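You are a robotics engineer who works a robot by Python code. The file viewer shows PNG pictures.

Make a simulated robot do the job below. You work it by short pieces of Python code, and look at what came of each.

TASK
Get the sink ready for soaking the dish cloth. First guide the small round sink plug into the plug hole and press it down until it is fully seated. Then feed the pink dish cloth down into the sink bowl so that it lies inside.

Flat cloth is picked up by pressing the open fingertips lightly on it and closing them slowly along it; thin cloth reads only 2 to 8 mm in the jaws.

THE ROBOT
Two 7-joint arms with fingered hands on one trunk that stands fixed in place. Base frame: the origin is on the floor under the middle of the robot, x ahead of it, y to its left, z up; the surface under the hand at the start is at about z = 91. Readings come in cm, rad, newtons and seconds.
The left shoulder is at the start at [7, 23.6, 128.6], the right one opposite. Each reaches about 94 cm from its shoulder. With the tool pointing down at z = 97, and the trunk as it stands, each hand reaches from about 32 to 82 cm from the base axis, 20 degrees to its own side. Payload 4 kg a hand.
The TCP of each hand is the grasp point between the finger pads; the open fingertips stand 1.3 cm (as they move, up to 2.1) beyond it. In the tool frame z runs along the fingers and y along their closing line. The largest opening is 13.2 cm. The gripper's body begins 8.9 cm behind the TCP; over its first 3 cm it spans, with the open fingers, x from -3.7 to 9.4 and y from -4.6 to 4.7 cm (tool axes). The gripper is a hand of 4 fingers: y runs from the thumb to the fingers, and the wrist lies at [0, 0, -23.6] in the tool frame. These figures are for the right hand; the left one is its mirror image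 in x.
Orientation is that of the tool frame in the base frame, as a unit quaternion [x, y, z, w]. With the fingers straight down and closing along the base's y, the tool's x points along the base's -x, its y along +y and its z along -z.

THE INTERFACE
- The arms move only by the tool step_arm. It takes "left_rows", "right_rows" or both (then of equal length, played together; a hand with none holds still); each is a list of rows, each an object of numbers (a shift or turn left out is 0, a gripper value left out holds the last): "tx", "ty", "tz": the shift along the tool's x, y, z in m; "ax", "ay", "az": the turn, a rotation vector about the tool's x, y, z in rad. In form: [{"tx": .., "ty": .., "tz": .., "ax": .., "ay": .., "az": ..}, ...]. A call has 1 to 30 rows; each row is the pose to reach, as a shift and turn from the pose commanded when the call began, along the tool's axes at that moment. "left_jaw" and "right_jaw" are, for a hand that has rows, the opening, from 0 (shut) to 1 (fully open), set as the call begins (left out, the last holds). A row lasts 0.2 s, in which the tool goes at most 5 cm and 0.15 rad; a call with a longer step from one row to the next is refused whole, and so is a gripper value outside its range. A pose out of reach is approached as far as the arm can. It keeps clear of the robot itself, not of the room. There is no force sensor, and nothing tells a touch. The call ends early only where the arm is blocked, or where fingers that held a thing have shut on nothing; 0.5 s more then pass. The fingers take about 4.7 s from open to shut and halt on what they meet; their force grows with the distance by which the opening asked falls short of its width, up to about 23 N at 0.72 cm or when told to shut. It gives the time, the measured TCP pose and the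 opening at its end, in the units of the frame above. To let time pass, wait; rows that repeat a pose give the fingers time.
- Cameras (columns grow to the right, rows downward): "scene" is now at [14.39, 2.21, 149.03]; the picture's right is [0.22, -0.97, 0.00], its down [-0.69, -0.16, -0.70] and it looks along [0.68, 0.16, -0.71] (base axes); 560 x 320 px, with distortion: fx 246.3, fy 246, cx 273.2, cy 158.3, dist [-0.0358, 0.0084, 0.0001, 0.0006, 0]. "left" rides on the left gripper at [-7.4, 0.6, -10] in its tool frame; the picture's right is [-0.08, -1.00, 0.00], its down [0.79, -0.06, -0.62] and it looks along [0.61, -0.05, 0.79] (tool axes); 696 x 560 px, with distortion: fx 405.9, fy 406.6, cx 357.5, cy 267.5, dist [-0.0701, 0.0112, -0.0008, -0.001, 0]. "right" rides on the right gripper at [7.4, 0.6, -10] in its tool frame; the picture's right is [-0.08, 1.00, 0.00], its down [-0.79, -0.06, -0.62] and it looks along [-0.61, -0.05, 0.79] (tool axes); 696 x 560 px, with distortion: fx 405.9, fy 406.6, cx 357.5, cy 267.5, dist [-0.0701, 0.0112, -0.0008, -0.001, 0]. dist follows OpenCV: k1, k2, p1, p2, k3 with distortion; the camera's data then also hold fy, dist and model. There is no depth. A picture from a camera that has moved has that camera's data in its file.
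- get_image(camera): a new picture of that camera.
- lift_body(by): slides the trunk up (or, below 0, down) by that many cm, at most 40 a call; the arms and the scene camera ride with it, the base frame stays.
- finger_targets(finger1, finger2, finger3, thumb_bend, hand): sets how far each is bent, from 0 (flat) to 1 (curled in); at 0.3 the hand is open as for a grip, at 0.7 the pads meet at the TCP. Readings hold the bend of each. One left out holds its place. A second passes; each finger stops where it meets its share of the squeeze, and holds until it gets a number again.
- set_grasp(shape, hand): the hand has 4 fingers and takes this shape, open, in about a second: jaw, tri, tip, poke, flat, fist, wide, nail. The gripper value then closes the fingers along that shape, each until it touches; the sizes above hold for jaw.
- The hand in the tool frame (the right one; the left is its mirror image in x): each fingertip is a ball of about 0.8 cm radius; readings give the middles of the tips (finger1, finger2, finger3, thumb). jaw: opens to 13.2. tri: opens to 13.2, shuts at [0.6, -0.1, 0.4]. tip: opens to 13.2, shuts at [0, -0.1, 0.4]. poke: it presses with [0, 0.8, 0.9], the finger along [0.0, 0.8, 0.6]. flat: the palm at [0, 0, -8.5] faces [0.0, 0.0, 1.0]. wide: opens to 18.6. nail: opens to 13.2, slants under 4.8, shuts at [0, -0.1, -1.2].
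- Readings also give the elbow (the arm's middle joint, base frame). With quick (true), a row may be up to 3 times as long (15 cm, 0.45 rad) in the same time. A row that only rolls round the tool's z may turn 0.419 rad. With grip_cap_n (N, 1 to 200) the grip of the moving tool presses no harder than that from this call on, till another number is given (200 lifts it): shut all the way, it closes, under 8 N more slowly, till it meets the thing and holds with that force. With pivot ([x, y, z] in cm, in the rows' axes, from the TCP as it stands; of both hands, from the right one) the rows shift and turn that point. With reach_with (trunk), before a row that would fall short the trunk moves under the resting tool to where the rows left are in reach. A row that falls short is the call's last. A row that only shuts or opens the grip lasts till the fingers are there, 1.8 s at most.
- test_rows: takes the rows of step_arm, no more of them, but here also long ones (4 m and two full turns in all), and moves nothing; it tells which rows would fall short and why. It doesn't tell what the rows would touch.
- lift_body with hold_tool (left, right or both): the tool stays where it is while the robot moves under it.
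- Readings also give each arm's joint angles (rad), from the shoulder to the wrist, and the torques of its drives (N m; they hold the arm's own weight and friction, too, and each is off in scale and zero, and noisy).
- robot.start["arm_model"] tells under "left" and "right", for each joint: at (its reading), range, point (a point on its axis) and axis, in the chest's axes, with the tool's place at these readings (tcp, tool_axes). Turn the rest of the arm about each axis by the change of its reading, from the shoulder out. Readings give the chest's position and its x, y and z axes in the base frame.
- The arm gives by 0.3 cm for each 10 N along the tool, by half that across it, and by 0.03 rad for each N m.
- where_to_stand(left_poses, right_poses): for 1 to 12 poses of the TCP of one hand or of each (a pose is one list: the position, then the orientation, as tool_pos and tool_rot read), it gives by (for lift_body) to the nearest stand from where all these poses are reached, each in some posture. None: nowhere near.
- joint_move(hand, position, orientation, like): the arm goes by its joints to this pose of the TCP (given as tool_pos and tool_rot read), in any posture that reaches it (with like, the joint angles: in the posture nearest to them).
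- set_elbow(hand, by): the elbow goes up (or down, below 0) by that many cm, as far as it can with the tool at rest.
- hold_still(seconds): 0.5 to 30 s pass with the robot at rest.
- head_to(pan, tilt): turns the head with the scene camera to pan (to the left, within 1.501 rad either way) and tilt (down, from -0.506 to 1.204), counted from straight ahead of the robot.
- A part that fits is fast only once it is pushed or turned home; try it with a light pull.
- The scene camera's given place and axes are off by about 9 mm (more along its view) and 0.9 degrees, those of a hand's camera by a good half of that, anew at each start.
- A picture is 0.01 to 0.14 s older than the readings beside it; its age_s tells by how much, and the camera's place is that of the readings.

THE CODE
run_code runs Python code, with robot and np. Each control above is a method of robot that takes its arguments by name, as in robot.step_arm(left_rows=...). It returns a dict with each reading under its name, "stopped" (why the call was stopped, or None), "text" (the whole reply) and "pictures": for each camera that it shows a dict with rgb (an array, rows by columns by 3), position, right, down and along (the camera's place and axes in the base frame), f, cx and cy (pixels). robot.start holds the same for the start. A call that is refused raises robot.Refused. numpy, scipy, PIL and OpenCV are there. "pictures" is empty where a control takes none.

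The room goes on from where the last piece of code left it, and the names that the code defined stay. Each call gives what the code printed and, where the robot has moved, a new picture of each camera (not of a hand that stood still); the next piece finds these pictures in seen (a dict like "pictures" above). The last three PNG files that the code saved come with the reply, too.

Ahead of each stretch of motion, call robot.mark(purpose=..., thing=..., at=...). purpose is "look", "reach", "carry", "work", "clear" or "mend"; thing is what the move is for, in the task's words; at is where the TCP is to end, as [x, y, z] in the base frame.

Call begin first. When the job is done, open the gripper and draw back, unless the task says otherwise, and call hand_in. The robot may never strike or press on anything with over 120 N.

Request:
begin()

```text
The code runs in /workdir/runs/start0.
t: 0.0
left_tool_pos: [56.53, 36.38, 121.64]
left_tool_rot: [0.0, 1.0, 0.0, 0.0]
left_grip_width: 13.19
left_shape: jaw
left_bend: [0.3, 0.3, 0.3, 0.3]
left_fingertips: [[-2.3, 7.46, 0.44], [-0.05, 7.43, 0.47], [2.24, 7.47, 0.47], [-0.03, -7.59, 0.43]]
left_joint angles: [-0.641, 2.552, 0.675, 1.405, -1.463, 0.756, -2.632]
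left_joint torques: [16.45, 6.81, 5.41, -4.89, -0.03, -0.13, -0.17]
left_elbow: [26.76, 41.32, 151.15]
right_tool_pos: [62.78, -4.69, 121.7]
right_tool_rot: [-0.001, 1.0, -0.001, 0.0]
right_grip_width: 13.17
right_shape: jaw
right_bend: [0.3, 0.3, 0.3, 0.3]
right_fingertips: [[2.29, 7.44, 0.48], [0.02, 7.45, 0.49], [-2.31, 7.4, 0.55], [0.03, -7.53, 0.41]]
right_joint angles: [2.251, -0.124, -2.316, 0.88, -1.466, 1.019, 0.787]
right_joint torques: [19.64, 4.43, 2.82, -5.77, 0.14, 0.04, -0.01]
right_elbow: [34.94, -17.36, 148.43]
trunk travel left (down, up): [-76.6, 17.4]
chest position: [0.48, 0.2, 128.56]
chest axes: [[1.0, -0.0002, -0.004], [0.0002, 1.0, -0.0014], [0.004, 0.0014, 1.0]]
head pan, tilt: [0.225, 0.789]
at 0 s; pictures: scene, right, left
```

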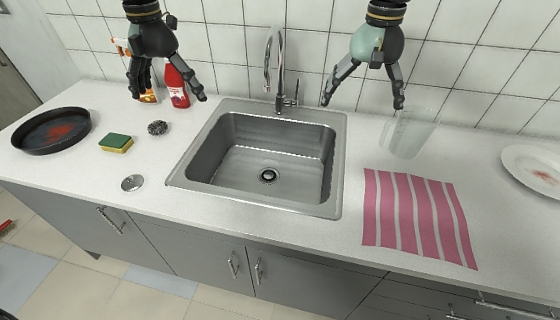

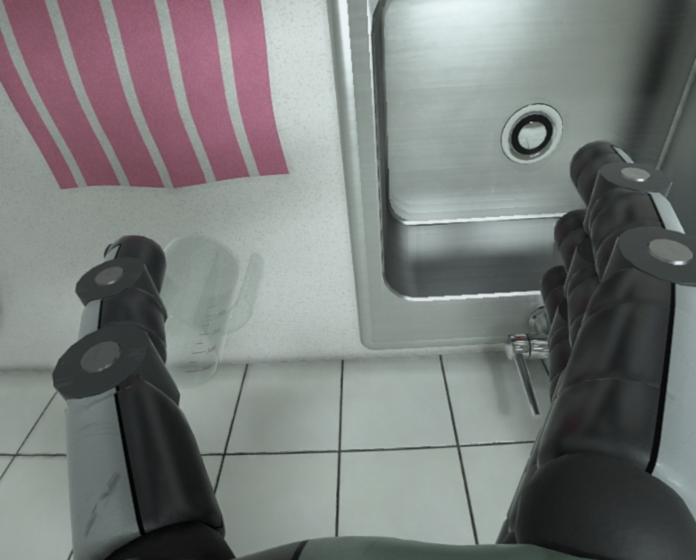

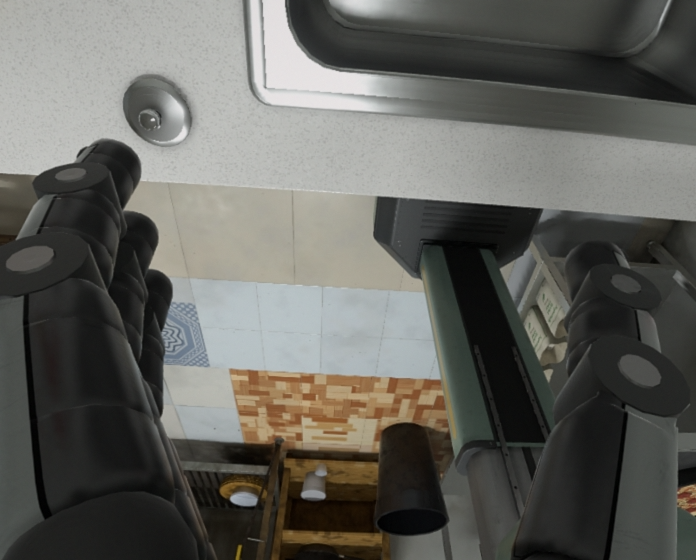

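```python
import cv2, numpy as np
from PIL import Image
from scipy.spatial.transform import Rotation as R
S=robot.start
print(S.keys())
for k,v in S['pictures'].items():
    print(k,{a:b for a,b in v.items() if a!='rgb'})
print(S['arm_model'])
def crop(p,box,s,name):
    im=Image.fromarray(p['rgb']).crop(box); im=im.resize((im.width*s,im.height*s),Image.BICUBIC); im.save(name)
P0=S['pictures']
crop(P0['left'],(100,50,220,170),7,'a.png')
crop(P0['right'],(470,75,590,195),7,'b.png')
crop(P0['scene'],(90,60,500,290),3,'c.png')
```

```text
dict_keys(['stopped', 'text', 't', 'left_tool_pos', 'left_tool_rot', 'left_grip_width', 'left_shape', 'left_bend', 'left_fingertips', 'left_joint angles', 'left_joint torques', 'left_elbow', 'right_tool_pos', 'right_tool_rot', 'right_grip_width', 'right_shape', 'right_bend', 'right_fingertips', 'right_joint angles', 'right_joint torques', 'right_elbow', 'trunk travel left (down, up)', 'chest position', 'chest axes', 'head pan, tilt', 'pictures', 'arm_model'])
scene {'position': array([ 14.39,   2.21, 149.03]), 'right': array([ 2.229e-01, -9.749e-01,  4.000e-04]), 'down': array([-0.6943, -0.159 , -0.7019]), 'along': array([ 0.6843,  0.1561, -0.7122]), 'f': 246.3, 'cx': 273.2, 'cy': 158.3, 'fy': 246.0, 'dist': array([-0.0358,  0.0084,  0.0001,  0.0006,  0.    ]), 'model': 'radial', 'age_s': 0.11}
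right {'position': array([ 55.53,  -4.19, 131.68]), 'right': array([ 0.0782,  0.9969, -0.0021]), 'down': array([ 0.7852, -0.0603,  0.6163]), 'along': array([ 0.6143, -0.0498, -0.7875]), 'f': 405.9, 'cx': 357.5, 'cy': 267.5, 'fy': 406.6, 'dist': array([-0.0701,  0.0112, -0.0008, -0.001 ,  0.    ]), 'model': 'radial', 'age_s': 0.111}
left {'position': array([ 63.82,  36.95, 131.69]), 'right': array([ 0.0767, -0.997 ,  0.0022]), 'down': array([-0.7864, -0.0592,  0.6149]), 'along': array([-0.613 , -0.0489, -0.7886]), 'f': 405.9, 'cx': 357.5, 'cy': 267.5, 'fy': 406.6, 'dist': array([-0.0701,  0.0112, -0.0008, -0.001 ,  0.    ]), 'model': 'radial', 'age_s': 0.112}
{'left': {'at': [-0.64088, 2.55097, 0.67544, 1.40482, -1.46259, 0.75608, -2.63248], 'range': [[-1.15192, 2.96706], [-0.40143, 2.56563], [-2.56563, 2.56563], [0.03491, 2.51327], [-1.46608, 1.46608], [-2.00713, 2.00713], [-3.00197, 3.00197]], 'point': [[6.48, 16.05, 0.08], [6.48, 23.38, 0.09], [11.63, 29.17, 7.05], [26.26, 41.06, 22.73], [52.7, 31.28, 22.88], [55.37, 35.99, 17.2], [55.42, 36.0, 11.7]], 'axis': [[0.0, -1.0, -0.0014], [0.804, 0.0008, -0.5947], [-0.4939, -0.556, -0.6685], [0.2442, 0.6492, -0.7204], [-0.3492, -0.6341, -0.6899], [-0.873, 0.4877, -0.0064], [-0.0082, -0.0015, 1.0]], 'slides': [False, False, False, False, False, False, False], 'tcp': [55.57, 36.03, -6.44], 'tool_axes': [[-1.0, 0.0004, -0.0082], [0.0004, 1.0, 0.0015], [0.0082, 0.0015, -1.0]]}, 'right': {'at': [2.25165, -0.12357, -2.31553, 0.88034, -1.46555, 1.01997, 0.78645], 'range': [[-1.15192, 2.96706], [-0.40143, 2.56563], [-2.56563, 2.56563], [0.03491, 2.51327], [-1.46608, 1.46608], [-2.00713, 2.00713], [-3.00197, 3.00197]], 'point': [[6.48, -16.4, 0.03], [6.48, -23.73, 0.02], [14.49, -22.45, 6.57], [34.31, -17.18, 20.01], [56.91, -0.38, 21.34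], [61.68, -5.1, 17.26], [61.72, -5.09, 11.76]], 'axis': [[0.0, -1.0, -0.0014], [0.6325, 0.0011, -0.7745], [0.7686, 0.1224, 0.6279], [-0.5298, 0.6719, 0.5176], [0.3643, -0.3709, 0.8543], [0.706, 0.7082, 0.0064], [0.0075, 0.0016, -1.0]], 'slides': [False, False, False, False, False, False, False], 'tcp': [61.85, -5.06, -6.38], 'tool_axes': [[-1.0, -0.0004, -0.0075], [-0.0004, 1.0, 0.0016], [0.0075, 0.0016, -1.0]]}}
at 0 s; pictures: a.png, b.png, c.png
```

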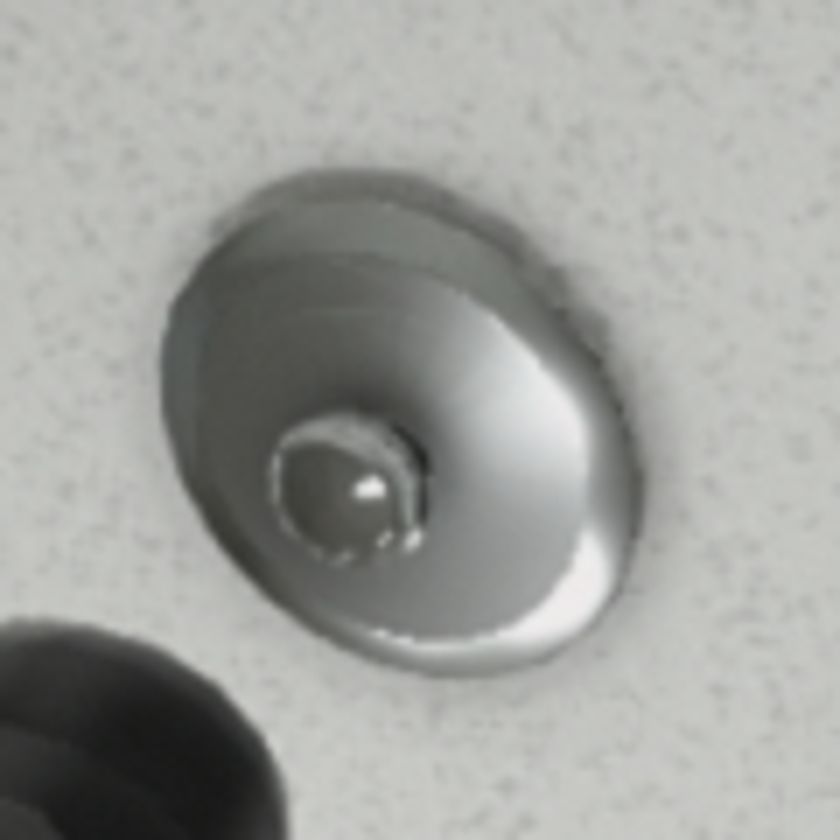

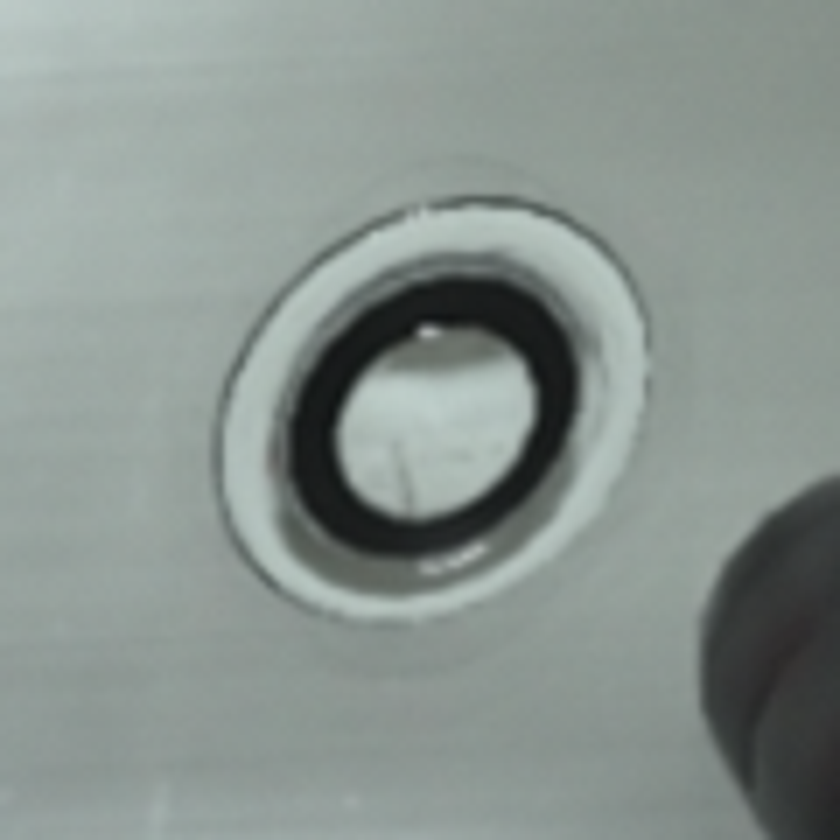

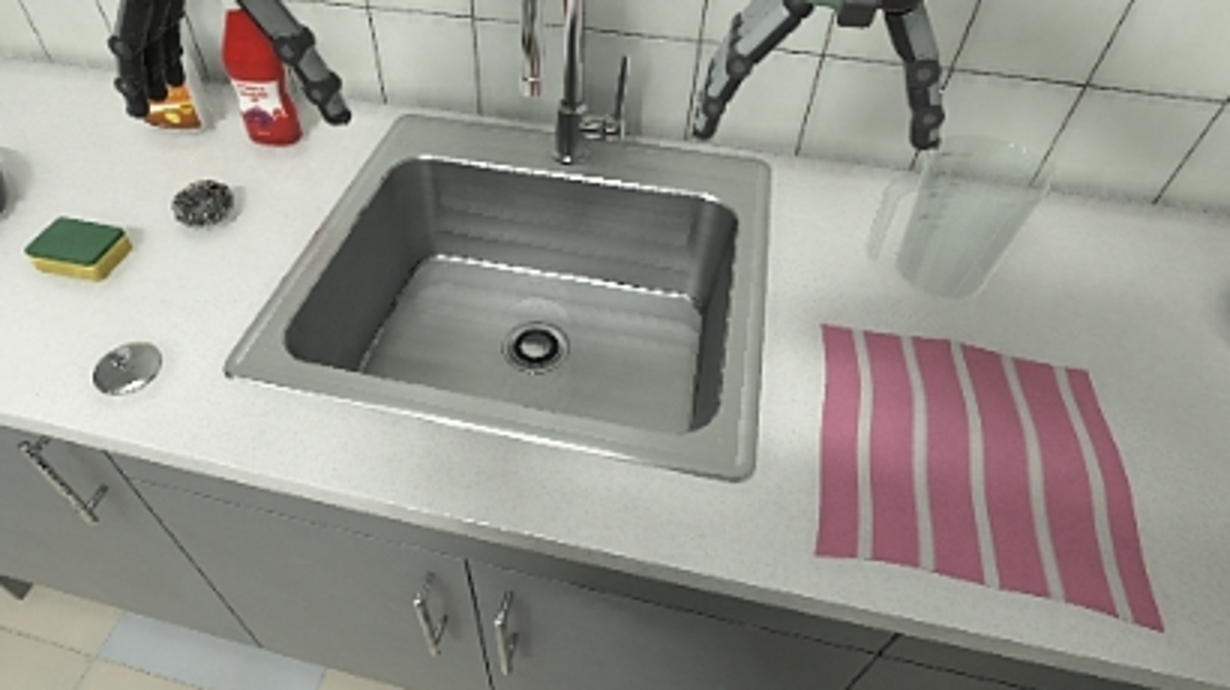

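```python
def Kof(p): return np.array([[p['f'],0,p['cx']],[0,p.get('fy',p['f']),p['cy']],[0,0,1.]])
def Rof(p):
    M=np.array([p['right'],p['down'],p['along']]).T
    u,s,vt=np.linalg.svd(M); return u@vt
def ray(p,uv):
    n=cv2.undistortPoints(np.array([[uv]],float),Kof(p),np.array(p['dist']))[0,0]
    d=Rof(p)@np.array([n[0],n[1],1]); return np.array(p['position'],float),d/np.linalg.norm(d)
def onz(p,uv,z):
    o,d=ray(p,uv); return o+d*(z-o[2])/d[2]
def proj(p,X):
    X=np.atleast_2d(np.array(X,float)); c=(X-p['position'])@Rof(p)
    return cv2.projectPoints(c,np.zeros(3),np.zeros(3),Kof(p),np.array(p['dist']))[0][:,0]
def tri(*obs):
    A=np.zeros((3,3));b=np.zeros(3);rs=[ray(p,uv) for p,uv in obs]
    for o,d in rs:
        M=np.eye(3)-np.outer(d,d);A+=M;b+=M@o
    X=np.linalg.solve(A,b)
    return X.round(2),[round(float(np.linalg.norm(np.cross(X-o,d))),2) for o,d in rs]
np.set_printoptions(suppress=True,precision=3)
sc,rt,lf=P0['scene'],P0['right'],P0['left']
def c2(u,v): return (90+(u+.5)/3-.5,60+(v+.5)/3-.5)
print('drain',tri((sc,c2(536,347)),(rt,(470+432/7,75+408/7))))
print('plug',tri((sc,c2(127,368)),(lf,(100+400/7,50+430/7))))
print('cloth far left',tri((sc,c2(821,324)),(rt,(289,173))))
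print('cloth far right',tri((sc,c2(1088,371)),(rt,(61,188))))
for n,uv in dict(cl_fl=(821,324),cl_fr=(1088,371),cl_nl=(816,555),cl_nr=(1164,631),s_nl=(226,376),s_nr=(750,480),s_fl=(400,115),s_fr=(772,160),b_nl=(285,358),b_nr=(715,435),b_fl=(405,155),b_fr=(740,205),tap=(567,162),jug=(940,280),plug=(127,368)).items():
    print(n,onz(sc,c2(*uv),91))
print(onz(lf,(157,111),92),onz(lf,(255,104),91),onz(rt,(289,173),91),onz(rt,(61,188),91),onz(rt,(362,348),91))
crop(sc,(112,163,152,203),20,'a.png')
crop(sc,(248,156,288,196),20,'b.png')
crop(sc,(230,10,330,130),8,'c.png')
```

```text
drain (array([77.73, 19.12, 73.28]), [0.6, 0.6])
plug (array([50.54, 55.38, 90.86]), [0.51, 0.51])
cloth far left (array([ 74.83, -14.23,  88.62]), [0.56, 0.56])
cloth far right (array([ 74.69, -42.69,  87.91]), [0.29, 0.29])
cl_fl [ 72.477 -14.135  91.   ]
cl_fr [ 71.881 -40.752  91.   ]
cl_nl [ 45.761 -13.075  91.   ]
cl_nr [ 45.152 -39.547  91.   ]
s_nl [51.871 44.152 91.   ]
s_nr [51.689 -7.451 91.   ]
s_fl [101.451  44.666  91.   ]
s_fr [102.052  -8.518  91.   ]
b_nl [55.374 39.43  91.   ]
b_nr [55.798 -4.064 91.   ]
b_fl [92.029 40.295 91.   ]
b_fr [91.148 -4.721 91.   ]
tap [95.31  18.424 91.   ]
jug [ 82.508 -27.652  91.   ]
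plug [50.484 54.632 91.   ]
[50.689 55.379 92.   ] [51.616 45.968 91.   ] [ 73.779 -13.136  91.   ] [ 73.218 -39.621  91.   ] [102.694  -7.289  91.   ]
at 0 s; pictures: a.png, b.png, c.png
```

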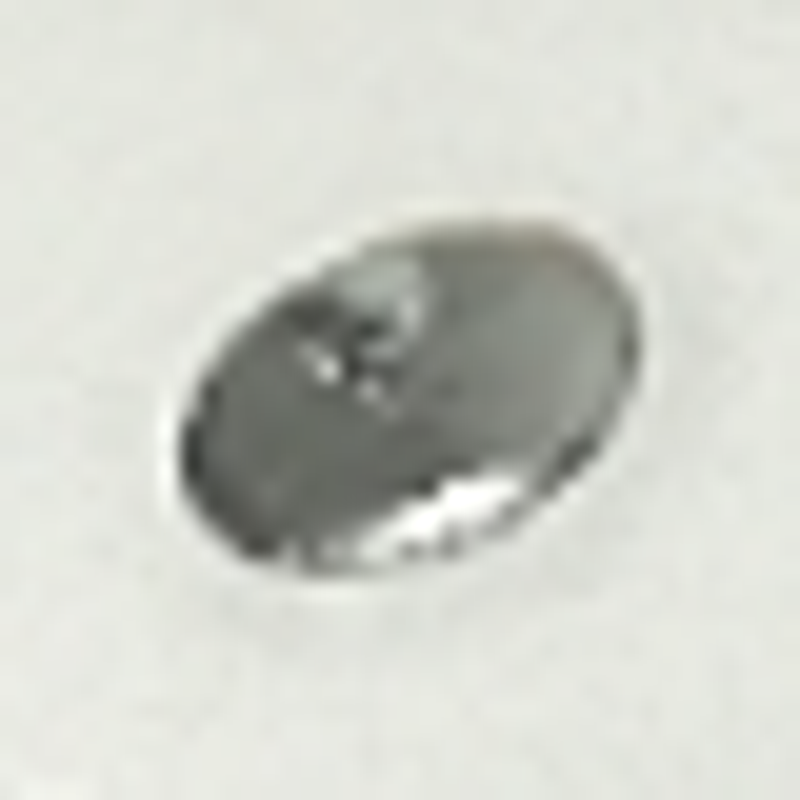

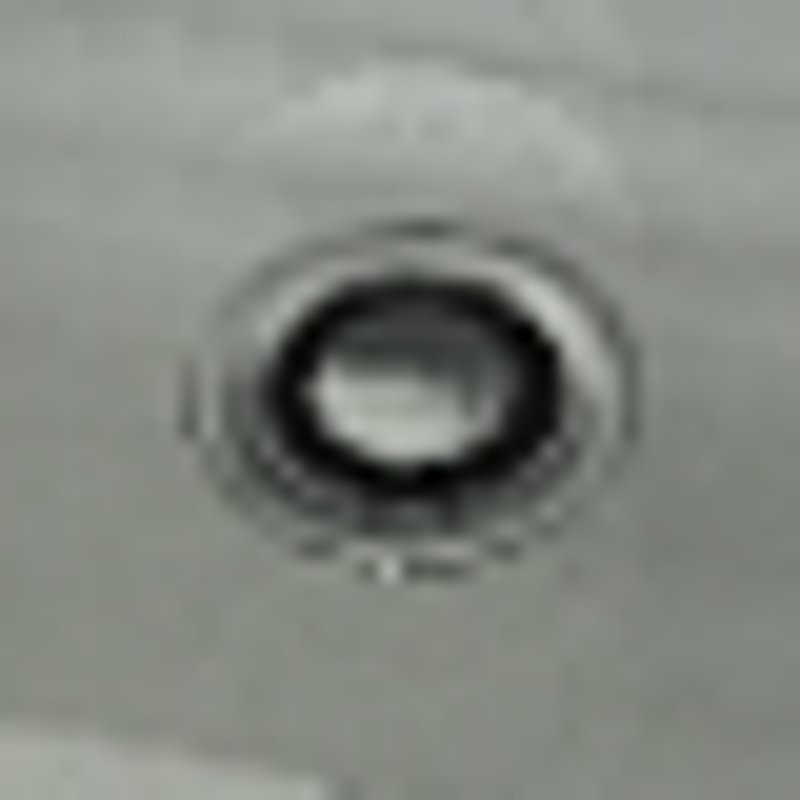

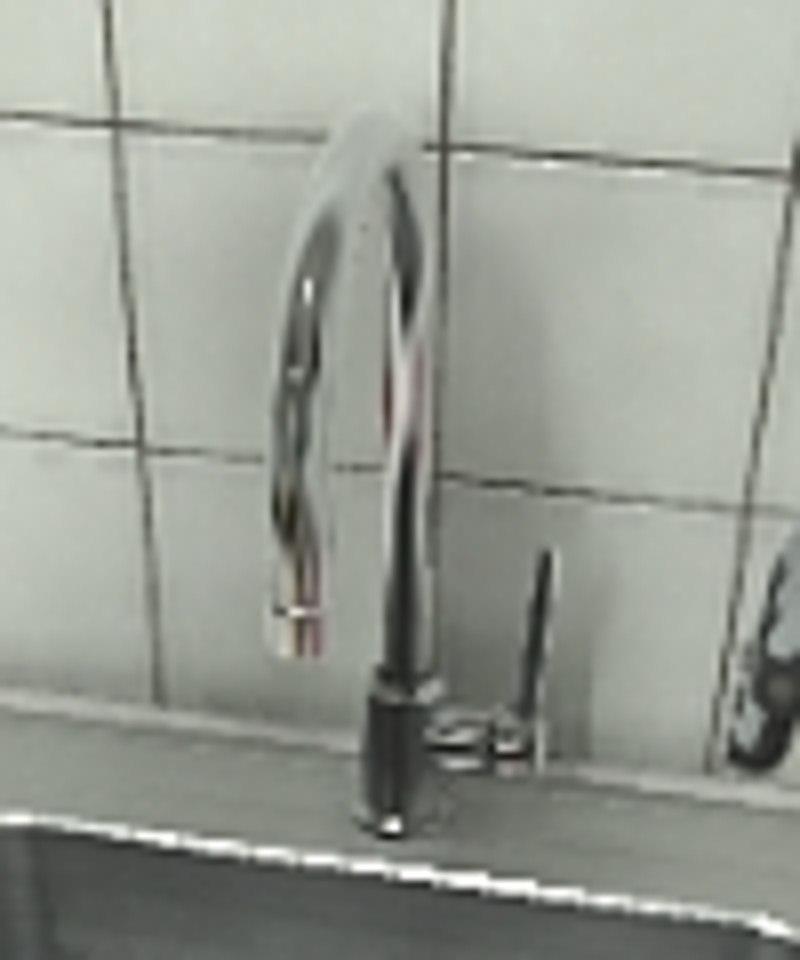

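```python
def ony(p,uv,y):
    o,d=ray(p,uv); return o+d*(y-o[1])/d[1]
def c3(u,v): return (230+(u+.5)/8-.5,10+(v+.5)/8-.5)
for uv in [(388,825),(400,690),(405,400),(400,180),(370,130),(320,230),(298,370),(293,480),(295,655)]:
    print(uv,ony(sc,c3(*uv),18.4),ony(sc,c3(*uv),17.4))
# plug outline
def cl(u,v): return (100+(u+.5)/7-.5,50+(v+.5)/7-.5)
def circ(pts):
    pts=np.array(pts)[:,:2];A=np.c_[2*pts,np.ones(len(pts))];s=np.linalg.lstsq(A,(pts**2).sum(1),rcond=None)[0]
    r=np.sqrt(s[2]+s[0]**2+s[1]**2);return s[:2],round(r,3),np.round(np.std(np.linalg.norm(pts-s[:2],axis=1)),3)
out=[(161,370),(178,295),(240,225),(340,197),(450,220),(550,300),(620,410),(641,500),(615,600),(550,660),(465,678),(360,655),(270,595),(195,495)]
for z in (91,92,93): print(z,circ([onz(lf,cl(*q),z) for q in out]))
kn=[(270,480),(290,432),(345,410),(400,435),(424,490),(410,545),(350,567),(295,540)]
for z in (92,93,94): print(z,circ([onz(lf,cl(*q),z) for q in kn]))
def cr(u,v): return (470+(u+.5)/7-.5,75+(v+.5)/7-.5)
do=[(213,460),(240,350),(310,258),(410,205),(490,196),(580,225),(640,295),(652,370),(620,480),(540,570),(400,620),(290,595),(230,530)]
di=[(290,450),(310,370),(380,300),(470,276),(550,310),(579,390),(550,475),(480,538),(405,556),(325,525)]
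dd=[(337,440),(360,375),(450,325),(515,345),(538,405),(505,480),(415,521),(355,495)]
for z in (72,73,74,75):
    print(z,circ([onz(rt,cr(*q),z) for q in do]),circ([onz(rt,cr(*q),z) for q in di]),circ([onz(rt,cr(*q),z) for q in dd]))
```

```text
(388, 825) [93.936 18.4   92.413] [89.023 17.4   95.91 ]
(400, 690) [96.261 18.4   98.64 ] [ 91.204  17.4   101.753]
(405, 400) [ 96.002  18.4   112.979] [ 90.961  17.4   115.206]
(400, 180) [ 94.086  18.4   122.552] [ 89.164  17.4   124.188]
(370, 130) [ 88.547  18.4   126.01 ] [ 83.967  17.4   127.432]
(320, 230) [ 80.868  18.4   125.167] [ 76.762  17.4   126.641]
(298, 370) [ 77.597  18.4   121.779] [ 73.693  17.4   123.462]
(293, 480) [ 76.647  18.4   118.364] [ 72.802  17.4   120.258]
(295, 655) [ 76.43   18.4   111.769] [ 72.598  17.4   114.07 ]
91 (array([50.093, 55.887]), np.float64(3.389), np.float64(0.039))
92 (array([50.43 , 55.422]), np.float64(3.305), np.float64(0.038))
93 (array([50.768, 54.956]), np.float64(3.222), np.float64(0.037))
92 (array([49.799, 56.324]), np.float64(1.121), np.float64(0.068))
93 (array([50.152, 55.836]), np.float64(1.093), np.float64(0.066))
94 (array([50.505, 55.348]), np.float64(1.064), np.float64(0.064))
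72 (array([78.679, 20.202]), np.float64(4.713), np.float64(0.038)) (array([78.739, 20.261]), np.float64(3.106), np.float64(0.03)) (array([78.848, 20.338]), np.float64(2.176), np.float64(0.018))
73 (array([78.292, 19.793]), np.float64(4.634), np.float64(0.038)) (array([78.351, 19.852]), np.float64(3.054), np.float64(0.029)) (array([78.457, 19.927]), np.float64(2.139), np.float64(0.017))
74 (array([77.904, 19.384]), np.float64(4.555), np.float64(0.037)) (array([77.962, 19.442]), np.float64(3.002), np.float64(0.029)) (array([78.066, 19.516]), np.float64(2.103), np.float64(0.017))
75 (array([77.516, 18.976]), np.float64(4.476), np.float64(0.036)) (array([77.573, 19.032]), np.float64(2.95), np.float64(0.028)) (array([77.676, 19.105]), np.float64(2.066), np.float64(0.017))
at 0 s; pictures: none, as the robot has not moved
```

```python
AM=S['arm_model']
def fk(hand,q,st=None,dz=0):
    st=st or last
    m=AM[hand];T=np.eye(4);pts=[];axs=[]
    for i in range(7):
        p=np.array(m['point'][i]);a=np.array(m['axis'][i]);a/=np.linalg.norm(a)
        pts.append(T[:3,:3]@p+T[:3,3]);axs.append(T[:3,:3]@a)
        Rm=R.from_rotvec(a*(q[i]-m['at'][i])).as_matrix();E=np.eye(4);E[:3,:3]=Rm;E[:3,3]=p-Rm@p;T=T@E
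    pts.append(T[:3,:3]@np.array(m['tcp'])+T[:3,3])
    C=np.array(st['chest axes']).T;c=np.array(st['chest position'])+[0,0,dz]
    return np.array(pts)@C.T+c, C@T[:3,:3]@np.array(m['tool_axes']).T
last=S
DOWN=R.from_quat([0,1,0,0])
def ori(yaw,lean): return R.from_euler('z',yaw,degrees=True)*R.from_euler('y',-lean,degrees=True)*DOWN
print(ori(0,25).as_matrix())
cmd={h:(np.array(S[h+'_tool_pos']),R.from_quat(S[h+'_tool_rot'])) for h in('left','right')}
def torows(hand,poses):
    p0,r0=cmd[hand];rows=[]
    for p,r in poses:
        t=r0.inv().apply(np.array(p)-p0)/100;a=(r0.inv()*r).as_rotvec()
        rows.append(dict(zip(('tx','ty','tz','ax','ay','az'),map(float,[*t,*a]))))
    return rows
for yaw,lean in [(0,25),(20,25),(0,30),(20,30)]:
    ps=[([49,54,104],ori(yaw,lean)),([50.4,55.4,94],ori(yaw,lean)),([51,55,102],ori(yaw,lean)),([68,26,100],ori(0,lean)),([76,19.5,86],ori(0,lean)),([77.8,19.3,75],ori(0,lean))]
    print(yaw,lean,robot.test_rows(left_rows=torows('left',ps))['text'])
    print(robot.where_to_stand(left_poses=[[*map(float,p),*map(float,r.as_quat())] for p,r in ps])['text'])
```

```text
[[-0.906  0.     0.423]
 [ 0.     1.     0.   ]
 [-0.423  0.    -0.906]]
0 25 left hand would fall short: row 5, 6 (row 5: joint 1, 2 at its end (1 is at the shoulder); short by 14.9 cm and 0.0 rad; another posture of the arm reaches the last pose; with reach_with the robot looks for a place from which the rows are in reach)
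left fingertips at the last pose, as now bent (base frame): [[80.0, 26.5, 75.6], [77.9, 26.5, 74.7], [75.8, 26.5, 73.7], [77.9, 11.5, 74.7]]
by: -20.0
20 25 left hand would fall short: row 5, 6 (row 5: joint 1, 2 at its end (1 is at the shoulder); short by 14.9 cm and 0.0 rad; another posture of the arm reaches the last pose; with reach_with the robot looks for a place from which the rows are in reach)
left fingertips at the last pose, as now bent (base frame): [[80.0, 26.5, 75.6], [77.9, 26.5, 74.7], [75.8, 26.5, 73.7], [77.9, 11.5, 74.7]]
by: -20.0
0 30 left hand would fall short: row 2, 5, 6 (row 2: joint 1, 7 at its end (1 is at the shoulder); short by 1.2 cm and 0.017 rad; another posture of the arm reaches the last pose; with reach_with the robot looks for a place from which the rows are in reach)
left fingertips at the last pose, as now bent (base frame): [[80.0, 26.5, 75.8], [78.0, 26.5, 74.7], [76.0, 26.5, 73.5], [77.9, 11.5, 74.8]]
by: -20.0
20 30 left hand would fall short: row 5, 6 (row 5: joint 1, 2 at its end (1 is at the shoulder); short by 13.8 cm and 0.0 rad; another posture of the arm reaches the last pose; with reach_with the robot looks for a place from which the rows are in reach)
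left fingertips at the last pose, as now bent (base frame): [[80.0, 26.5, 75.8], [78.0, 26.5, 74.7], [76.0, 26.5, 73.5], [77.9, 11.5, 74.8]]
by: -20.0
at 0 s; pictures: scene
```

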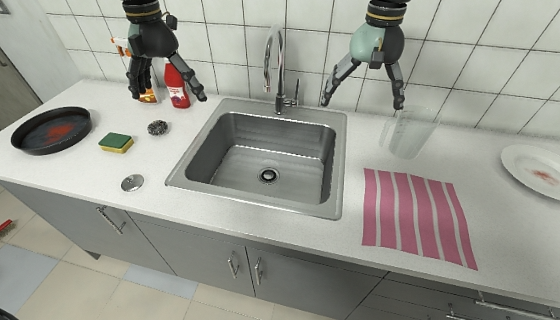

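```python
from scipy.optimize import least_squares
def _rot(a,t):
    Kx=np.array([[0,-a[2],a[1]],[a[2],0,-a[0]],[-a[1],a[0],0]]);return np.eye(3)+np.sin(t)*Kx+(1-np.cos(t))*Kx@Kx
MM={h:dict(P=np.array(AM[h]['point']),A=np.array([np.array(a)/np.linalg.norm(a) for a in AM[h]['axis']]),at=np.array(AM[h]['at']),tcp=np.array(AM[h]['tcp']),TA=np.array(AM[h]['tool_axes']).T,rg=np.array(AM[h]['range'])) for h in AM}
def fk(hand,q,st=None,dz=0,axes=False):
    st=st or last;m=MM[hand];Rr=np.eye(3);t=np.zeros(3);pts=[];ax=[]
    for i in range(7):
        p=m['P'][i];pts.append(Rr@p+t);ax.append(Rr@m['A'][i]);Rm=_rot(m['A'][i],q[i]-m['at'][i]);t=t+Rr@(p-Rm@p);Rr=Rr@Rm
    pts.append(Rr@m['tcp']+t);C=np.array(st['chest axes']).T;c=np.array(st['chest position'])+[0,0,dz]
    if axes: return np.array(pts)@C.T+c, np.array(ax)@C.T
    return np.array(pts)@C.T+c, C@Rr@m['TA']
def ik(hand,p,r,q0,dz=0,w=0.02):
    rg=MM[hand]['rg'];mid=rg.mean(1);hw=(rg[:,1]-rg[:,0])/2;Rt=r.as_matrix()
    def f(q):
        P,M=fk(hand,q,dz=dz);return np.r_[(P[-1]-p)/10,(M-Rt).ravel()*2,w*((q-mid)/hw)**4]
    s=least_squares(f,np.clip(q0,rg[:,0]+1e-3,rg[:,1]-1e-3),bounds=(rg[:,0],rg[:,1]),max_nfev=50)
    q=s.x;return q,np.linalg.norm(s.fun[:12]),np.min(np.minimum(q-rg[:,0],rg[:,1]-q))
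rng=np.random.default_rng(0)
def sols(hand,p,r,dz,n=10):
    rg=MM[hand]['rg'];o=[]
    for i in range(n):
        q,e,m=ik(hand,np.array(p,float),r,np.array(last[hand+'_joint angles']) if i==0 else rng.uniform(rg[:,0],rg[:,1]),dz,w=0.1)
        if e<0.02 and not any(np.abs(q-x[0]).max()<0.35 for x in o): o.append((q,m))
    return o
import time;t0=time.time()
for dz in(0,-10,-20):
    for n,p,r in[('pick',[50.4,55.4,94],ori(20,25)),('drain',[77.8,19.3,74.5],ori(0,25))]:
        for q,m in sols('left',p,r,dz): print(dz,n,q.round(2),round(m,2),'elbow',fk('left',q,dz=dz)[0][3].round(0),'j5',fk('left',q,dz=dz)[0][4].round(0))
print(time.time()-t0)
```

```text
0 pick [-0.47  2.01 -0.13  1.88 -0.56 -0.12 -2.32] 0.55 elbow [ 16.  55. 140.] j5 [ 38.  52. 123.]
0 pick [ 1.85  0.01  2.05  1.83  0.99 -0.28 -1.46] 0.41 elbow [ 41.  27. 137.] j5 [ 40.  51. 123.]
0 pick [ 1.16  1.54 -1.33  1.83 -1.04 -0.31 -2.57] 0.43 elbow [ 11.  58. 128.] j5 [ 38.  53. 123.]
0 drain [ 1.18 -0.2   1.79  0.31  0.68  0.05 -0.23] 0.2 elbow [ 39.  20. 115.] j5 [ 64.  20. 103.]
0 drain [ 1.25  0.08 -2.14  0.42 -0.62  0.11 -2.51] 0.39 elbow [ 39.  24. 116.] j5 [ 64.  19. 103.]
0 drain [ 0.77  0.   -0.18  0.61 -0.11 -0.94  1.82] 0.41 elbow [ 33.  23. 106.] j5 [60. 21. 97.]
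-10 pick [-0.14  2.05 -0.18  1.93 -0.79  0.02 -2.31] 0.51 elbow [ 12.  55. 134.] j5 [ 38.  51. 122.]
-10 pick [ 2.13 -0.01  2.01  1.91  0.97 -0.05 -1.54] 0.39 elbow [ 37.  26. 136.] j5 [ 38.  51. 123.]
-10 drain [ 0.73  0.04 -0.14  0.98 -0.25 -1.25  1.93] 0.44 elbow [32. 24. 95.] j5 [60. 22. 95.]
-20 pick [ 0.01  2.15 -0.11  1.9  -0.95  0.21 -2.31] 0.42 elbow [ 10.  53. 127.] j5 [ 37.  49. 122.]
-20 pick [ 2.34 -0.06  1.94  1.89  0.99  0.19 -1.53] 0.34 elbow [ 33.  24. 132.] j5 [ 37.  50. 122.]
-20 drain [ 0.78 -0.01 -0.06  1.16 -0.21 -1.5   1.84] 0.39 elbow [34. 23. 86.] j5 [61. 21. 93.]
-20 drain [ 1.64  0.35 -1.97  1.01 -0.96 -0.03 -2.42] 0.51 elbow [ 41.  33. 110.] j5 [ 65.  19. 103.]
1.8547718524932861
at 0 s; pictures: none, as the robot has not moved
```

```python
for dz in(-12,-15,-18):
  for yaw in (20,35):
    q=np.array([1.3,1.5,-1.3,1.83,-1.04,-0.31,-2.57]);print(dz,yaw)
    for p,r in [([48,54,102],ori(yaw,25)),([50.4,55.4,94],ori(yaw,25)),([51,55,100],ori(yaw,25)),([62,38,100],ori(yaw*.6,25)),([70,24,96],ori(0,25)),([76,19.5,86],ori(0,25)),([77.8,19.3,74.5],ori(0,25))]:
        q,e,m=ik('left',np.array(p,float),r,q,dz,w=0.05);Pp=fk('left',q,dz=dz)[0]
        print('  ',p,q.round(2),round(e,3),round(m,2),Pp[3].round(0),Pp[4].round(0),Pp[5].round(0))
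q=np.array(last['right_joint angles'])
for p,r in [([59,-26,102],ori(0,0)),([59,-26,92],ori(0,0)),([59,-26,114],ori(0,10)),([64,2,114],ori(0,15)),([69,6,100],ori(0,15)),([71,6,80],ori(0,15))]:
    q,e,m=ik('right',np.array(p,float),r,q,-15,w=0.05);Pp=fk('right',q,dz=-15)[0]
    print('  ',p,q.round(2),round(e,3),round(m,2),Pp[3].round(0),Pp[4].round(0),Pp[5].round(0))
```

```text
-12 20
   [48, 54, 102] [ 0.13  2.15 -0.18  2.   -0.97  0.18 -2.27] 0.0 0.42 [  8.  53. 135.] [ 35.  48. 130.] [ 39.  51. 123.]
   [50.4, 55.4, 94] [-0.1   2.07 -0.17  1.93 -0.82  0.05 -2.3 ] 0.0 0.5 [ 12.  54. 132.] [ 38.  50. 122.] [ 41.  52. 115.]
   [51, 55, 100] [-0.04  2.13 -0.09  1.9  -0.92  0.16 -2.29] 0.0 0.44 [ 11.  53. 135.] [ 38.  49. 128.] [ 42.  52. 121.]
   [62, 38, 100] [-0.67  2.31  0.62  1.8  -1.01  0.13 -2.09] 0.001 0.25 [ 24.  48. 134.] [ 48.  35. 128.] [ 52.  36. 121.]
   [70, 24, 96] [-1.04  2.57  0.95  1.54 -1.    0.1  -2.18] 0.004 0.0 [ 34.  40. 130.] [ 56.  24. 124.] [ 60.  24. 117.]
   [76, 19.5, 86] [-1.15  2.57  0.82  1.54 -0.68 -0.01 -2.17] 0.654 0.0 [ 36.  41. 127.] [ 57.  26. 115.] [ 60.  25. 109.]
   [77.8, 19.3, 74.5] [-1.15  2.57  0.58  1.61 -0.39 -0.06 -2.13] 1.311 0.0 [ 36.  41. 126.] [ 54.  29. 109.] [ 58.  28. 102.]
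-12 35
   [48, 54, 102] [ 0.01  2.19 -0.06  2.01 -1.05  0.13 -1.96] 0.0 0.38 [ 10.  52. 136.] [ 37.  46. 130.] [ 40.  48. 123.]
   [50.4, 55.4, 94] [-0.23  2.09 -0.02  1.94 -0.94 -0.02 -1.99] 0.0 0.48 [ 14.  54. 133.] [ 40.  48. 123.] [ 42.  50. 115.]
   [51, 55, 100] [-0.15  2.16  0.02  1.91 -1.02  0.1  -1.99] 0.0 0.4 [ 13.  52. 135.] [ 40.  47. 128.] [ 43.  49. 121.]
   [62, 38, 100] [-0.7   2.35  0.66  1.78 -1.07  0.1  -1.91] 0.001 0.21 [ 26.  47. 135.] [ 49.  33. 128.] [ 53.  34. 121.]
   [70, 24, 96] [-1.04  2.57  0.95  1.54 -1.    0.1  -2.18] 0.004 0.0 [ 34.  40. 130.] [ 56.  24. 124.] [ 60.  24. 117.]
   [76, 19.5, 86] [-1.15  2.57  0.82  1.54 -0.68 -0.01 -2.17] 0.654 0.0 [ 36.  41. 127.] [ 57.  26. 115.] [ 60.  25. 109.]
   [77.8, 19.3, 74.5] [-1.15  2.57  0.58  1.61 -0.39 -0.06 -2.13] 1.311 0.0 [ 36.  41. 126.] [ 54.  29. 109.] [ 58.  28. 102.]
-15 20
   [48, 54, 102] [ 0.15  2.18 -0.14  1.97 -1.01  0.25 -2.28] 0.0 0.38 [  7.  52. 133.] [ 35.  48. 130.] [ 39.  51. 123.]
   [50.4, 55.4, 94] [-0.05  2.1  -0.15  1.92 -0.88  0.11 -2.3 ] 0.0 0.47 [ 11.  54. 130.] [ 38.  50. 122.] [ 41.  52. 115.]
   [51, 55, 100] [-0.01  2.16 -0.07  1.88 -0.96  0.23 -2.3 ] 0.0 0.4 [ 10.  53. 133.] [ 38.  49. 128.] [ 42.  52. 121.]
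   [62, 38, 100] [-0.62  2.33  0.63  1.77 -1.05  0.18 -2.1 ] 0.001 0.24 [ 24.  48. 133.] [ 48.  34. 128.] [ 52.  36. 121.]
   [70, 24, 96] [-1.01  2.57  0.98  1.52 -1.05  0.13 -2.2 ] 0.004 0.0 [ 34.  40. 128.] [ 56.  23. 124.] [ 60.  24. 117.]
   [76, 19.5, 86] [-1.15  2.57  0.9   1.51 -0.77  0.01 -2.19] 0.562 0.0 [ 36.  40. 124.] [ 57.  25. 115.] [ 61.  24. 108.]
   [77.8, 19.3, 74.5] [-1.15  2.57  0.63  1.59 -0.44 -0.04 -2.14] 1.145 0.0 [ 36.  41. 124.] [ 55.  29. 107.] [ 59.  27. 101.]
-15 35
   [48, 54, 102] [ 0.04  2.22 -0.04  1.98 -1.08  0.2  -1.97] 0.0 0.34 [  9.  51. 135.] [ 36.  45. 130.] [ 40.  48. 123.]
   [50.4, 55.4, 94] [-0.17  2.12 -0.02  1.93 -0.98  0.04 -1.99] 0.0 0.44 [ 13.  53. 131.] [ 39.  48. 122.] [ 42.  50. 115.]
   [51, 55, 100] [-0.12  2.2   0.04  1.89 -1.05  0.17 -2.  ] 0.0 0.37 [ 12.  52. 134.] [ 40.  46. 128.] [ 43.  49. 121.]
   [62, 38, 100] [-0.65  2.37  0.66  1.76 -1.11  0.16 -1.93] 0.001 0.2 [ 25.  46. 133.] [ 49.  32. 128.] [ 53.  34. 121.]
   [70, 24, 96] [-1.01  2.57  0.98  1.52 -1.05  0.13 -2.2 ] 0.004 0.0 [ 34.  40. 128.] [ 56.  23. 124.] [ 60.  24. 117.]
   [76, 19.5, 86] [-1.15  2.57  0.9   1.51 -0.77  0.01 -2.19] 0.562 0.0 [ 36.  40. 124.] [ 57.  25. 115.] [ 61.  24. 108.]
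   [77.8, 19.3, 74.5] [-1.15  2.57  0.63  1.59 -0.44 -0.04 -2.14] 1.145 0.0 [ 36.  41. 124.] [ 55.  29. 107.] [ 59.  27. 101.]
-18 20
   [48, 54, 102] [ 0.16  2.22 -0.1   1.94 -1.04  0.32 -2.29] 0.0 0.35 [  7.  51. 132.] [ 35.  47. 129.] [ 39.  51. 123.]
   [50.4, 55.4, 94] [-0.01  2.13 -0.13  1.91 -0.92  0.17 -2.3 ] 0.0 0.44 [ 10.  53. 129.] [ 37.  50. 122.] [ 41.  52. 115.]
   [51, 55, 100] [ 0.01  2.2  -0.04  1.85 -1.    0.29 -2.31] 0.0 0.37 [ 10.  52. 131.] [ 38.  49. 128.] [ 42.  52. 121.]
   [62, 38, 100] [-0.57  2.35  0.64  1.74 -1.08  0.24 -2.12] 0.001 0.22 [ 23.  47. 131.] [ 48.  34. 128.] [ 52.  36. 121.]
   [70, 24, 96] [-0.99  2.57  1.03  1.49 -1.12  0.16 -2.23] 0.005 0.0 [ 33.  40. 126.] [ 56.  23. 124.] [ 60.  24. 117.]
   [76, 19.5, 86] [-1.15  2.57  0.98  1.48 -0.86  0.02 -2.22] 0.492 0.0 [ 36.  40. 121.] [ 58.  24. 114.] [ 62.  24. 107.]
   [77.8, 19.3, 74.5] [-1.15  2.57  0.69  1.57 -0.51 -0.03 -2.15] 0.995 0.0 [ 36.  41. 121.] [ 56.  28. 106.] [60. 27. 99.]
-18 35
   [48, 54, 102] [ 0.06  2.26 -0.01  1.95 -1.11  0.27 -1.99] 0.001 0.3 [  9.  50. 133.] [ 36.  45. 129.] [ 40.  48. 123.]
   [50.4, 55.4, 94] [-0.12  2.16 -0.01  1.92 -1.01  0.1  -2.  ] 0.0 0.41 [ 12.  52. 129.] [ 39.  47. 122.] [ 42.  50. 115.]
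   [51, 55, 100] [-0.09  2.24  0.06  1.86 -1.08  0.23 -2.02] 0.001 0.33 [ 12.  51. 132.] [ 39.  46. 128.] [ 43.  49. 121.]
   [62, 38, 100] [-0.6   2.39  0.67  1.73 -1.14  0.22 -1.95] 0.001 0.17 [ 24.  46. 131.] [ 49.  32. 128.] [ 53.  34. 121.]
   [70, 24, 96] [-0.99  2.57  1.03  1.49 -1.12  0.16 -2.23] 0.005 0.0 [ 33.  40. 126.] [ 56.  23. 124.] [ 60.  24. 117.]
   [76, 19.5, 86] [-1.15  2.57  0.98  1.48 -0.86  0.02 -2.22] 0.492 0.0 [ 36.  40. 121.] [ 58.  24. 114.] [ 62.  24. 107.]
   [77.8, 19.3, 74.5] [-1.15  2.57  0.69  1.57 -0.51 -0.03 -2.15] 0.995 0.0 [ 36.  41. 121.] [ 56.  28. 106.] [60. 27. 99.]
   [59, -26, 102] [ 2.38  0.44 -2.39  1.45 -1.27  0.75  0.82] 0.001 0.17 [ 31. -36. 135.] [ 55. -22. 131.] [ 59. -26. 126.]
   [59, -26, 92] [ 2.16  0.55 -2.27  1.53 -1.23  0.51  0.89] 0.001 0.24 [ 34. -40. 129.] [ 56. -24. 122.] [ 59. -26. 116.]
   [59, -26, 114] [ 2.61  0.42 -2.42  1.44 -1.3   0.81  0.79] 0.002 0.15 [ 25. -36. 141.] [ 50. -22. 142.] [ 55. -26. 137.]
   [64, 2, 114] [ 2.44 -0.2  -2.33  0.99 -1.15  0.97  1.16] 0.003 0.2 [ 30. -14. 138.] [ 51.   5. 140.] [ 58.   2. 137.]
   [69, 6, 100] [ 2.1  -0.3  -2.29  0.78 -1.14  0.74  1.15] 0.005 0.1 [ 36. -11. 128.] [ 57.   8. 127.] [ 63.   6. 123.]
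   [71, 6, 80] [ 1.65 -0.32 -2.16  0.54 -1.12  0.34  1.  ] 0.008 0.08 [ 39. -10. 114.] [ 61.   7. 109.] [ 65.   6. 103.]
at 0 s; pictures: none, as the robot has not moved
```

```python
def ik2(hand,p,r,q0,dz=0,fix=None):
    rg=MM[hand]['rg'];Rt=r.as_matrix();q0=np.clip(q0,rg[:,0]+1e-3,rg[:,1]-1e-3)
    def f(q):
        P,M=fk(hand,q,dz=dz);return np.r_[(P[-1]-p)/10,(M-Rt).ravel()*2,0.01*(q-q0),[] if fix is None else [0.3*(q[fix[0]]-fix[1])]]
    s=least_squares(f,q0,bounds=(rg[:,0],rg[:,1]),max_nfev=60);q=s.x
    return q,np.linalg.norm(s.fun[:12]),np.min(np.minimum(q-rg[:,0],rg[:,1]-q))
for dz in(-10,-15):
  for yaw in (0,20):
   for q1 in (1.4,1.8):
    q=np.array([q1,1.3,-1.7,1.83,-1.04,-0.31,-2.57]);print(dz,yaw,q1)
    for i,(p,r) in enumerate([([50,54,101],ori(yaw,25)),([50.4,55.4,94],ori(yaw,25)),([51,55,99],ori(yaw,25)),([62,38,99],ori(yaw*.6,25)),([70,24,95],ori(0,25)),([76,19.5,86],ori(0,25)),([77.8,19.3,74.5],ori(0,25))]):
        q,e,m=ik2('left',np.array(p,float),r,q,dz,(0,q1) if i==0 else None);Pp=fk('left',q,dz=dz)[0]
        if i in(0,1,4,6):print('  ',p,q.round(2),round(e,3),round(m,2),Pp[3].round(0),Pp[4].round(0),Pp[5].round(0))
```

```text
-10 0 1.4
   [50, 54, 101] [ 1.4   1.57 -1.06  1.82 -1.47 -0.02 -2.89] 0.053 0.0 [ 10.  58. 120.] [ 36.  54. 129.] [ 40.  54. 122.]
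   [50.4, 55.4, 94] [ 1.29  1.59 -1.17  1.79 -1.26 -0.05 -2.95] 0.0 0.06 [  9.  58. 119.] [ 37.  56. 123.] [ 40.  55. 115.]
   [70, 24, 95] [ 1.6   0.67 -1.45  1.44 -1.39 -0.29 -2.42] 0.0 0.08 [ 36.  43. 120.] [ 58.  26. 124.] [ 60.  24. 116.]
   [77.8, 19.3, 74.5] [ 1.34  0.31 -1.64  0.79 -0.92 -0.25 -2.72] 0.0 0.28 [ 40.  31. 110.] [ 65.  21. 103.] [68. 19. 96.]
-10 0 1.8
   [50, 54, 101] [ 1.81  1.56 -1.47  1.82 -1.47 -0.02 -2.89] 0.05 0.0 [ 10.  58. 120.] [ 36.  54. 129.] [ 40.  54. 122.]
   [50.4, 55.4, 94] [ 1.7   1.59 -1.57  1.79 -1.27 -0.06 -2.95] 0.0 0.05 [  9.  58. 119.] [ 37.  56. 123.] [ 40.  55. 115.]
   [70, 24, 95] [ 1.67  0.67 -1.57  1.45 -1.33 -0.23 -2.39] 0.0 0.13 [ 36.  43. 122.] [ 58.  25. 124.] [ 60.  24. 116.]
   [77.8, 19.3, 74.5] [ 1.37  0.3  -1.74  0.8  -0.89 -0.19 -2.66] 0.0 0.35 [ 40.  31. 111.] [ 65.  21. 103.] [68. 19. 96.]
-10 20 1.4
   [50, 54, 101] [ 1.4   1.57 -1.09  1.92 -1.47 -0.17 -2.48] 0.205 0.0 [ 10.  58. 120.] [ 36.  52. 128.] [ 39.  51. 121.]
   [50.4, 55.4, 94] [ 1.31  1.54 -1.17  1.86 -1.36 -0.23 -2.52] 0.0 0.11 [ 11.  58. 119.] [ 38.  53. 123.] [ 41.  52. 115.]
   [70, 24, 95] [ 1.84  0.66 -1.85  1.49 -1.18 -0.1  -2.31] 0.0 0.29 [ 35.  42. 126.] [ 57.  25. 124.] [ 60.  24. 116.]
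   [77.8, 19.3, 74.5] [ 1.46  0.28 -1.99  0.84 -0.81 -0.06 -2.49] 0.0 0.52 [ 41.  30. 113.] [ 65.  20. 103.] [68. 19. 96.]
-10 20 1.8
   [50, 54, 101] [ 1.92  1.55 -1.62  1.9  -1.47 -0.17 -2.48] 0.194 0.0 [ 11.  58. 120.] [ 37.  52. 128.] [ 40.  51. 121.]
   [50.4, 55.4, 94] [ 1.83  1.54 -1.7   1.86 -1.34 -0.22 -2.51] 0.0 0.12 [ 11.  58. 119.] [ 38.  52. 123.] [ 41.  52. 115.]
   [70, 24, 95] [ 1.84  0.66 -1.85  1.49 -1.18 -0.1  -2.31] 0.0 0.29 [ 35.  42. 126.] [ 57.  25. 124.] [ 60.  24. 116.]
   [77.8, 19.3, 74.5] [ 1.46  0.28 -1.99  0.84 -0.81 -0.05 -2.49] 0.0 0.52 [ 41.  30. 113.] [ 65.  20. 103.] [68. 19. 96.]
-15 0 1.4
   [50, 54, 101] [ 1.07  1.63 -0.65  1.86 -1.47  0.04 -2.88] 0.271 0.0 [  8.  58. 116.] [ 34.  54. 127.] [ 38.  55. 120.]
   [50.4, 55.4, 94] [ 1.01  1.56 -0.71  1.77 -1.44 -0.04 -2.94] 0.0 0.03 [ 10.  58. 114.] [ 37.  56. 123.] [ 40.  55. 115.]
   [70, 24, 95] [-1.02  2.57  0.97  1.52 -1.04  0.12 -2.19] 0.0 0.0 [ 34.  40. 128.] [ 56.  23. 123.] [ 60.  24. 116.]
   [77.8, 19.3, 74.5] [-1.15  2.57  0.63  1.59 -0.44 -0.04 -2.14] 1.145 0.0 [ 36.  41. 124.] [ 55.  29. 107.] [ 59.  27. 101.]
-15 0 1.8
   [50, 54, 101] [ 1.54  1.61 -1.11  1.85 -1.47  0.01 -2.9 ] 0.314 0.0 [  9.  58. 115.] [ 34.  55. 127.] [ 38.  55. 120.]
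   [50.4, 55.4, 94] [ 1.47  1.56 -1.18  1.77 -1.43 -0.03 -2.94] 0.0 0.04 [ 10.  58. 114.] [ 37.  56. 123.] [ 40.  55. 115.]
   [70, 24, 95] [ 2.12  0.58 -2.16  1.52 -1.04  0.12 -2.19] 0.0 0.4 [ 34.  40. 128.] [ 56.  23. 123.] [ 60.  24. 116.]
   [77.8, 19.3, 74.5] [ 1.65  0.27 -2.24  0.99 -0.75  0.08 -2.26] 0.0 0.32 [ 41.  30. 114.] [ 64.  19. 103.] [68. 19. 96.]
-15 20 1.4
   [50, 54, 101] [ 0.51  1.69 -0.12  1.95 -1.47 -0.04 -2.46] 0.312 0.0 [  8.  58. 118.] [ 34.  51. 128.] [ 37.  52. 121.]
   [50.4, 55.4, 94] [ 2.28  1.51 -2.01  1.84 -1.47 -0.16 -2.49] 0.002 0.0 [ 12.  58. 116.] [ 38.  52. 123.] [ 41.  52. 115.]
   [70, 24, 95] [ 2.15  0.56 -2.22  1.53 -1.    0.14 -2.17] 0.0 0.35 [ 34.  40. 129.] [ 56.  23. 123.] [ 60.  24. 116.]
   [77.8, 19.3, 74.5] [ 1.67  0.26 -2.29  1.   -0.72  0.1  -2.23] 0.0 0.28 [ 41.  30. 115.] [ 64.  19. 103.] [68. 19. 96.]
-15 20 1.8
   [50, 54, 101] [ 1.35  1.62 -0.94  1.94 -1.47 -0.11 -2.5 ] 0.443 0.0 [  8.  58. 115.] [ 34.  52. 126.] [ 37.  52. 119.]
   [50.4, 55.4, 94] [ 2.28  1.51 -2.02  1.84 -1.47 -0.16 -2.49] 0.001 0.0 [ 12.  58. 116.] [ 38.  52. 123.] [ 41.  52. 115.]
   [70, 24, 95] [ 2.15  0.56 -2.22  1.53 -1.    0.14 -2.17] 0.0 0.35 [ 34.  40. 129.] [ 56.  23. 123.] [ 60.  24. 116.]
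   [77.8, 19.3, 74.5] [ 1.67  0.26 -2.29  1.   -0.72  0.1  -2.23] 0.0 0.28 [ 41.  30. 115.] [ 64.  19. 103.] [68. 19. 96.]
at 0 s; pictures: none, as the robot has not moved
```

```python
def show(r,hs=('left',)):
    global last
    last={**last,**r}
    print('t',r.get('t'),'stopped',r['stopped'])
    for h in hs:
        for k in('tool_pos','tool_rot','grip_width','fingertips','joint angles','joint torques','elbow'): print(' ',h,k,r.get(h+'_'+k))
pre=np.array([53.5,53.5,102.]);rp=ori(10,25)
q,e,m=ik2('left',pre,rp,np.array([2.1,1.3,-2.2,1.85,-1.1,-0.2,-2.6]),0,(0,2.05));print(q,e,m)
q2=q
for p,r in [([50.4,55.4,94],rp),([51,55,99],rp),([62,38,99],ori(5,25)),([70,22,97],ori(0,25))]:
    q2,e2,m2=ik2('left',np.array(p,float),r,q2);print(q2,e2,m2)
if e<0.01 and m>0.15:
    robot.mark(purpose='reach',thing='sink plug',at=[50.5,55.4,94.3])
    show(robot.set_grasp(shape='tip',hand='left'))
    r=robot.joint_move(hand='left',position=pre.tolist(),orientation=rp.as_quat().tolist(),like=q.tolist());show(r);print(r['text'])
    cmd['left']=(pre,rp)
```

```text
[ 2.05   1.474 -2.027  1.793 -1.193 -0.153 -2.679] 0.0001247930314754678 0.2726452777912334
[ 1.941  1.567 -2.136  1.807 -0.974 -0.21  -2.783] 0.00012552085932214944 0.21847604425659384
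[ 2.022  1.563 -2.056  1.825 -1.137 -0.184 -2.744] 0.00012447437957461218 0.2576731718473346
[ 1.859  1.061 -1.995  1.761 -1.061 -0.199 -2.388] 0.00012836908954237192 0.4046435747637984
[ 1.737  0.603 -1.939  1.479 -1.031 -0.175 -2.272] 0.00012856298643568008 0.43548741629540566
t 0.9 stopped None
  left tool_pos [56.51, 36.38, 121.63]
  left tool_rot [0.0, 1.0, 0.0, -0.001]
  left grip_width 13.2
  left fingertips [[-2.37, 10.06, -0.94], [-0.05, 7.43, 0.47], [2.25, 10.03, -0.99], [0.07, -7.57, 0.26]]
  left joint angles [-0.641, 2.552, 0.675, 1.405, -1.463, 0.757, -2.634]
  left joint torques [16.97, 6.7, 5.27, -4.81, 0.0, -0.1, -0.12]
  left elbow [26.76, 41.32, 151.15]
t 8.0 stopped None
  left tool_pos [53.54, 53.53, 101.94]
  left tool_rot [-0.086, 0.973, 0.019, 0.214]
  left grip_width 13.2
  left fingertips [[-2.31, 10.05, -1.16], [-0.05, 7.43, 0.47], [2.31, 10.1, -1.15], [-0.03, -7.58, 0.35]]
  left joint angles [2.049, 1.485, -2.012, 1.81, -1.206, -0.157, -2.674]
  left joint torques [10.48, -7.0, 9.19, -0.1, 0.62, -0.18, -0.09]
  left elbow [12.77, 58.19, 130.03]
t: 8.0
left_tool_pos: [53.54, 53.53, 101.94]
left_tool_rot: [-0.086, 0.973, 0.019, 0.214]
left_grip_width: 13.2
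left_shape: tip
left_bend: [0.01, 0.3, 0.01, 0.3]
left_fingertips: [[-2.31, 10.05, -1.16], [-0.05, 7.43, 0.47], [2.31, 10.1, -1.15], [-0.03, -7.58, 0.35]]
left_joint angles: [2.049, 1.485, -2.012, 1.81, -1.206, -0.157, -2.674]
left_joint torques: [10.48, -7.0, 9.19, -0.1, 0.62, -0.18, -0.09]
left_elbow: [12.77, 58.19, 130.03]
right_tool_pos: [62.79, -4.68, 121.7]
right_tool_rot: [-0.001, 1.0, -0.001, -0.001]
right_grip_width: 13.17
right_shape: jaw
right_bend: [0.3, 0.3, 0.3, 0.3]
right_fingertips: [[2.29, 7.44, 0.48], [0.02, 7.45, 0.49], [-2.31, 7.4, 0.55], [0.03, -7.53, 0.41]]
right_joint angles: [2.25, -0.127, -2.327, 0.871, -1.466, 1.03, 0.778]
right_joint torques: [19.7, 5.09, 2.39, -6.34, 0.11, -0.05, -0.02]
right_elbow: [34.75, -16.93, 148.2]
trunk travel left (down, up): [-76.6, 17.4]
chest position: [0.44, 0.21, 128.74]
chest axes: [[1.0, 0.0, -0.0033], [0.0, 1.0, -0.0022], [0.0033, 0.0022, 1.0]]
head pan, tilt: [0.225, 0.789]
at 8 s; pictures: scene, left
```

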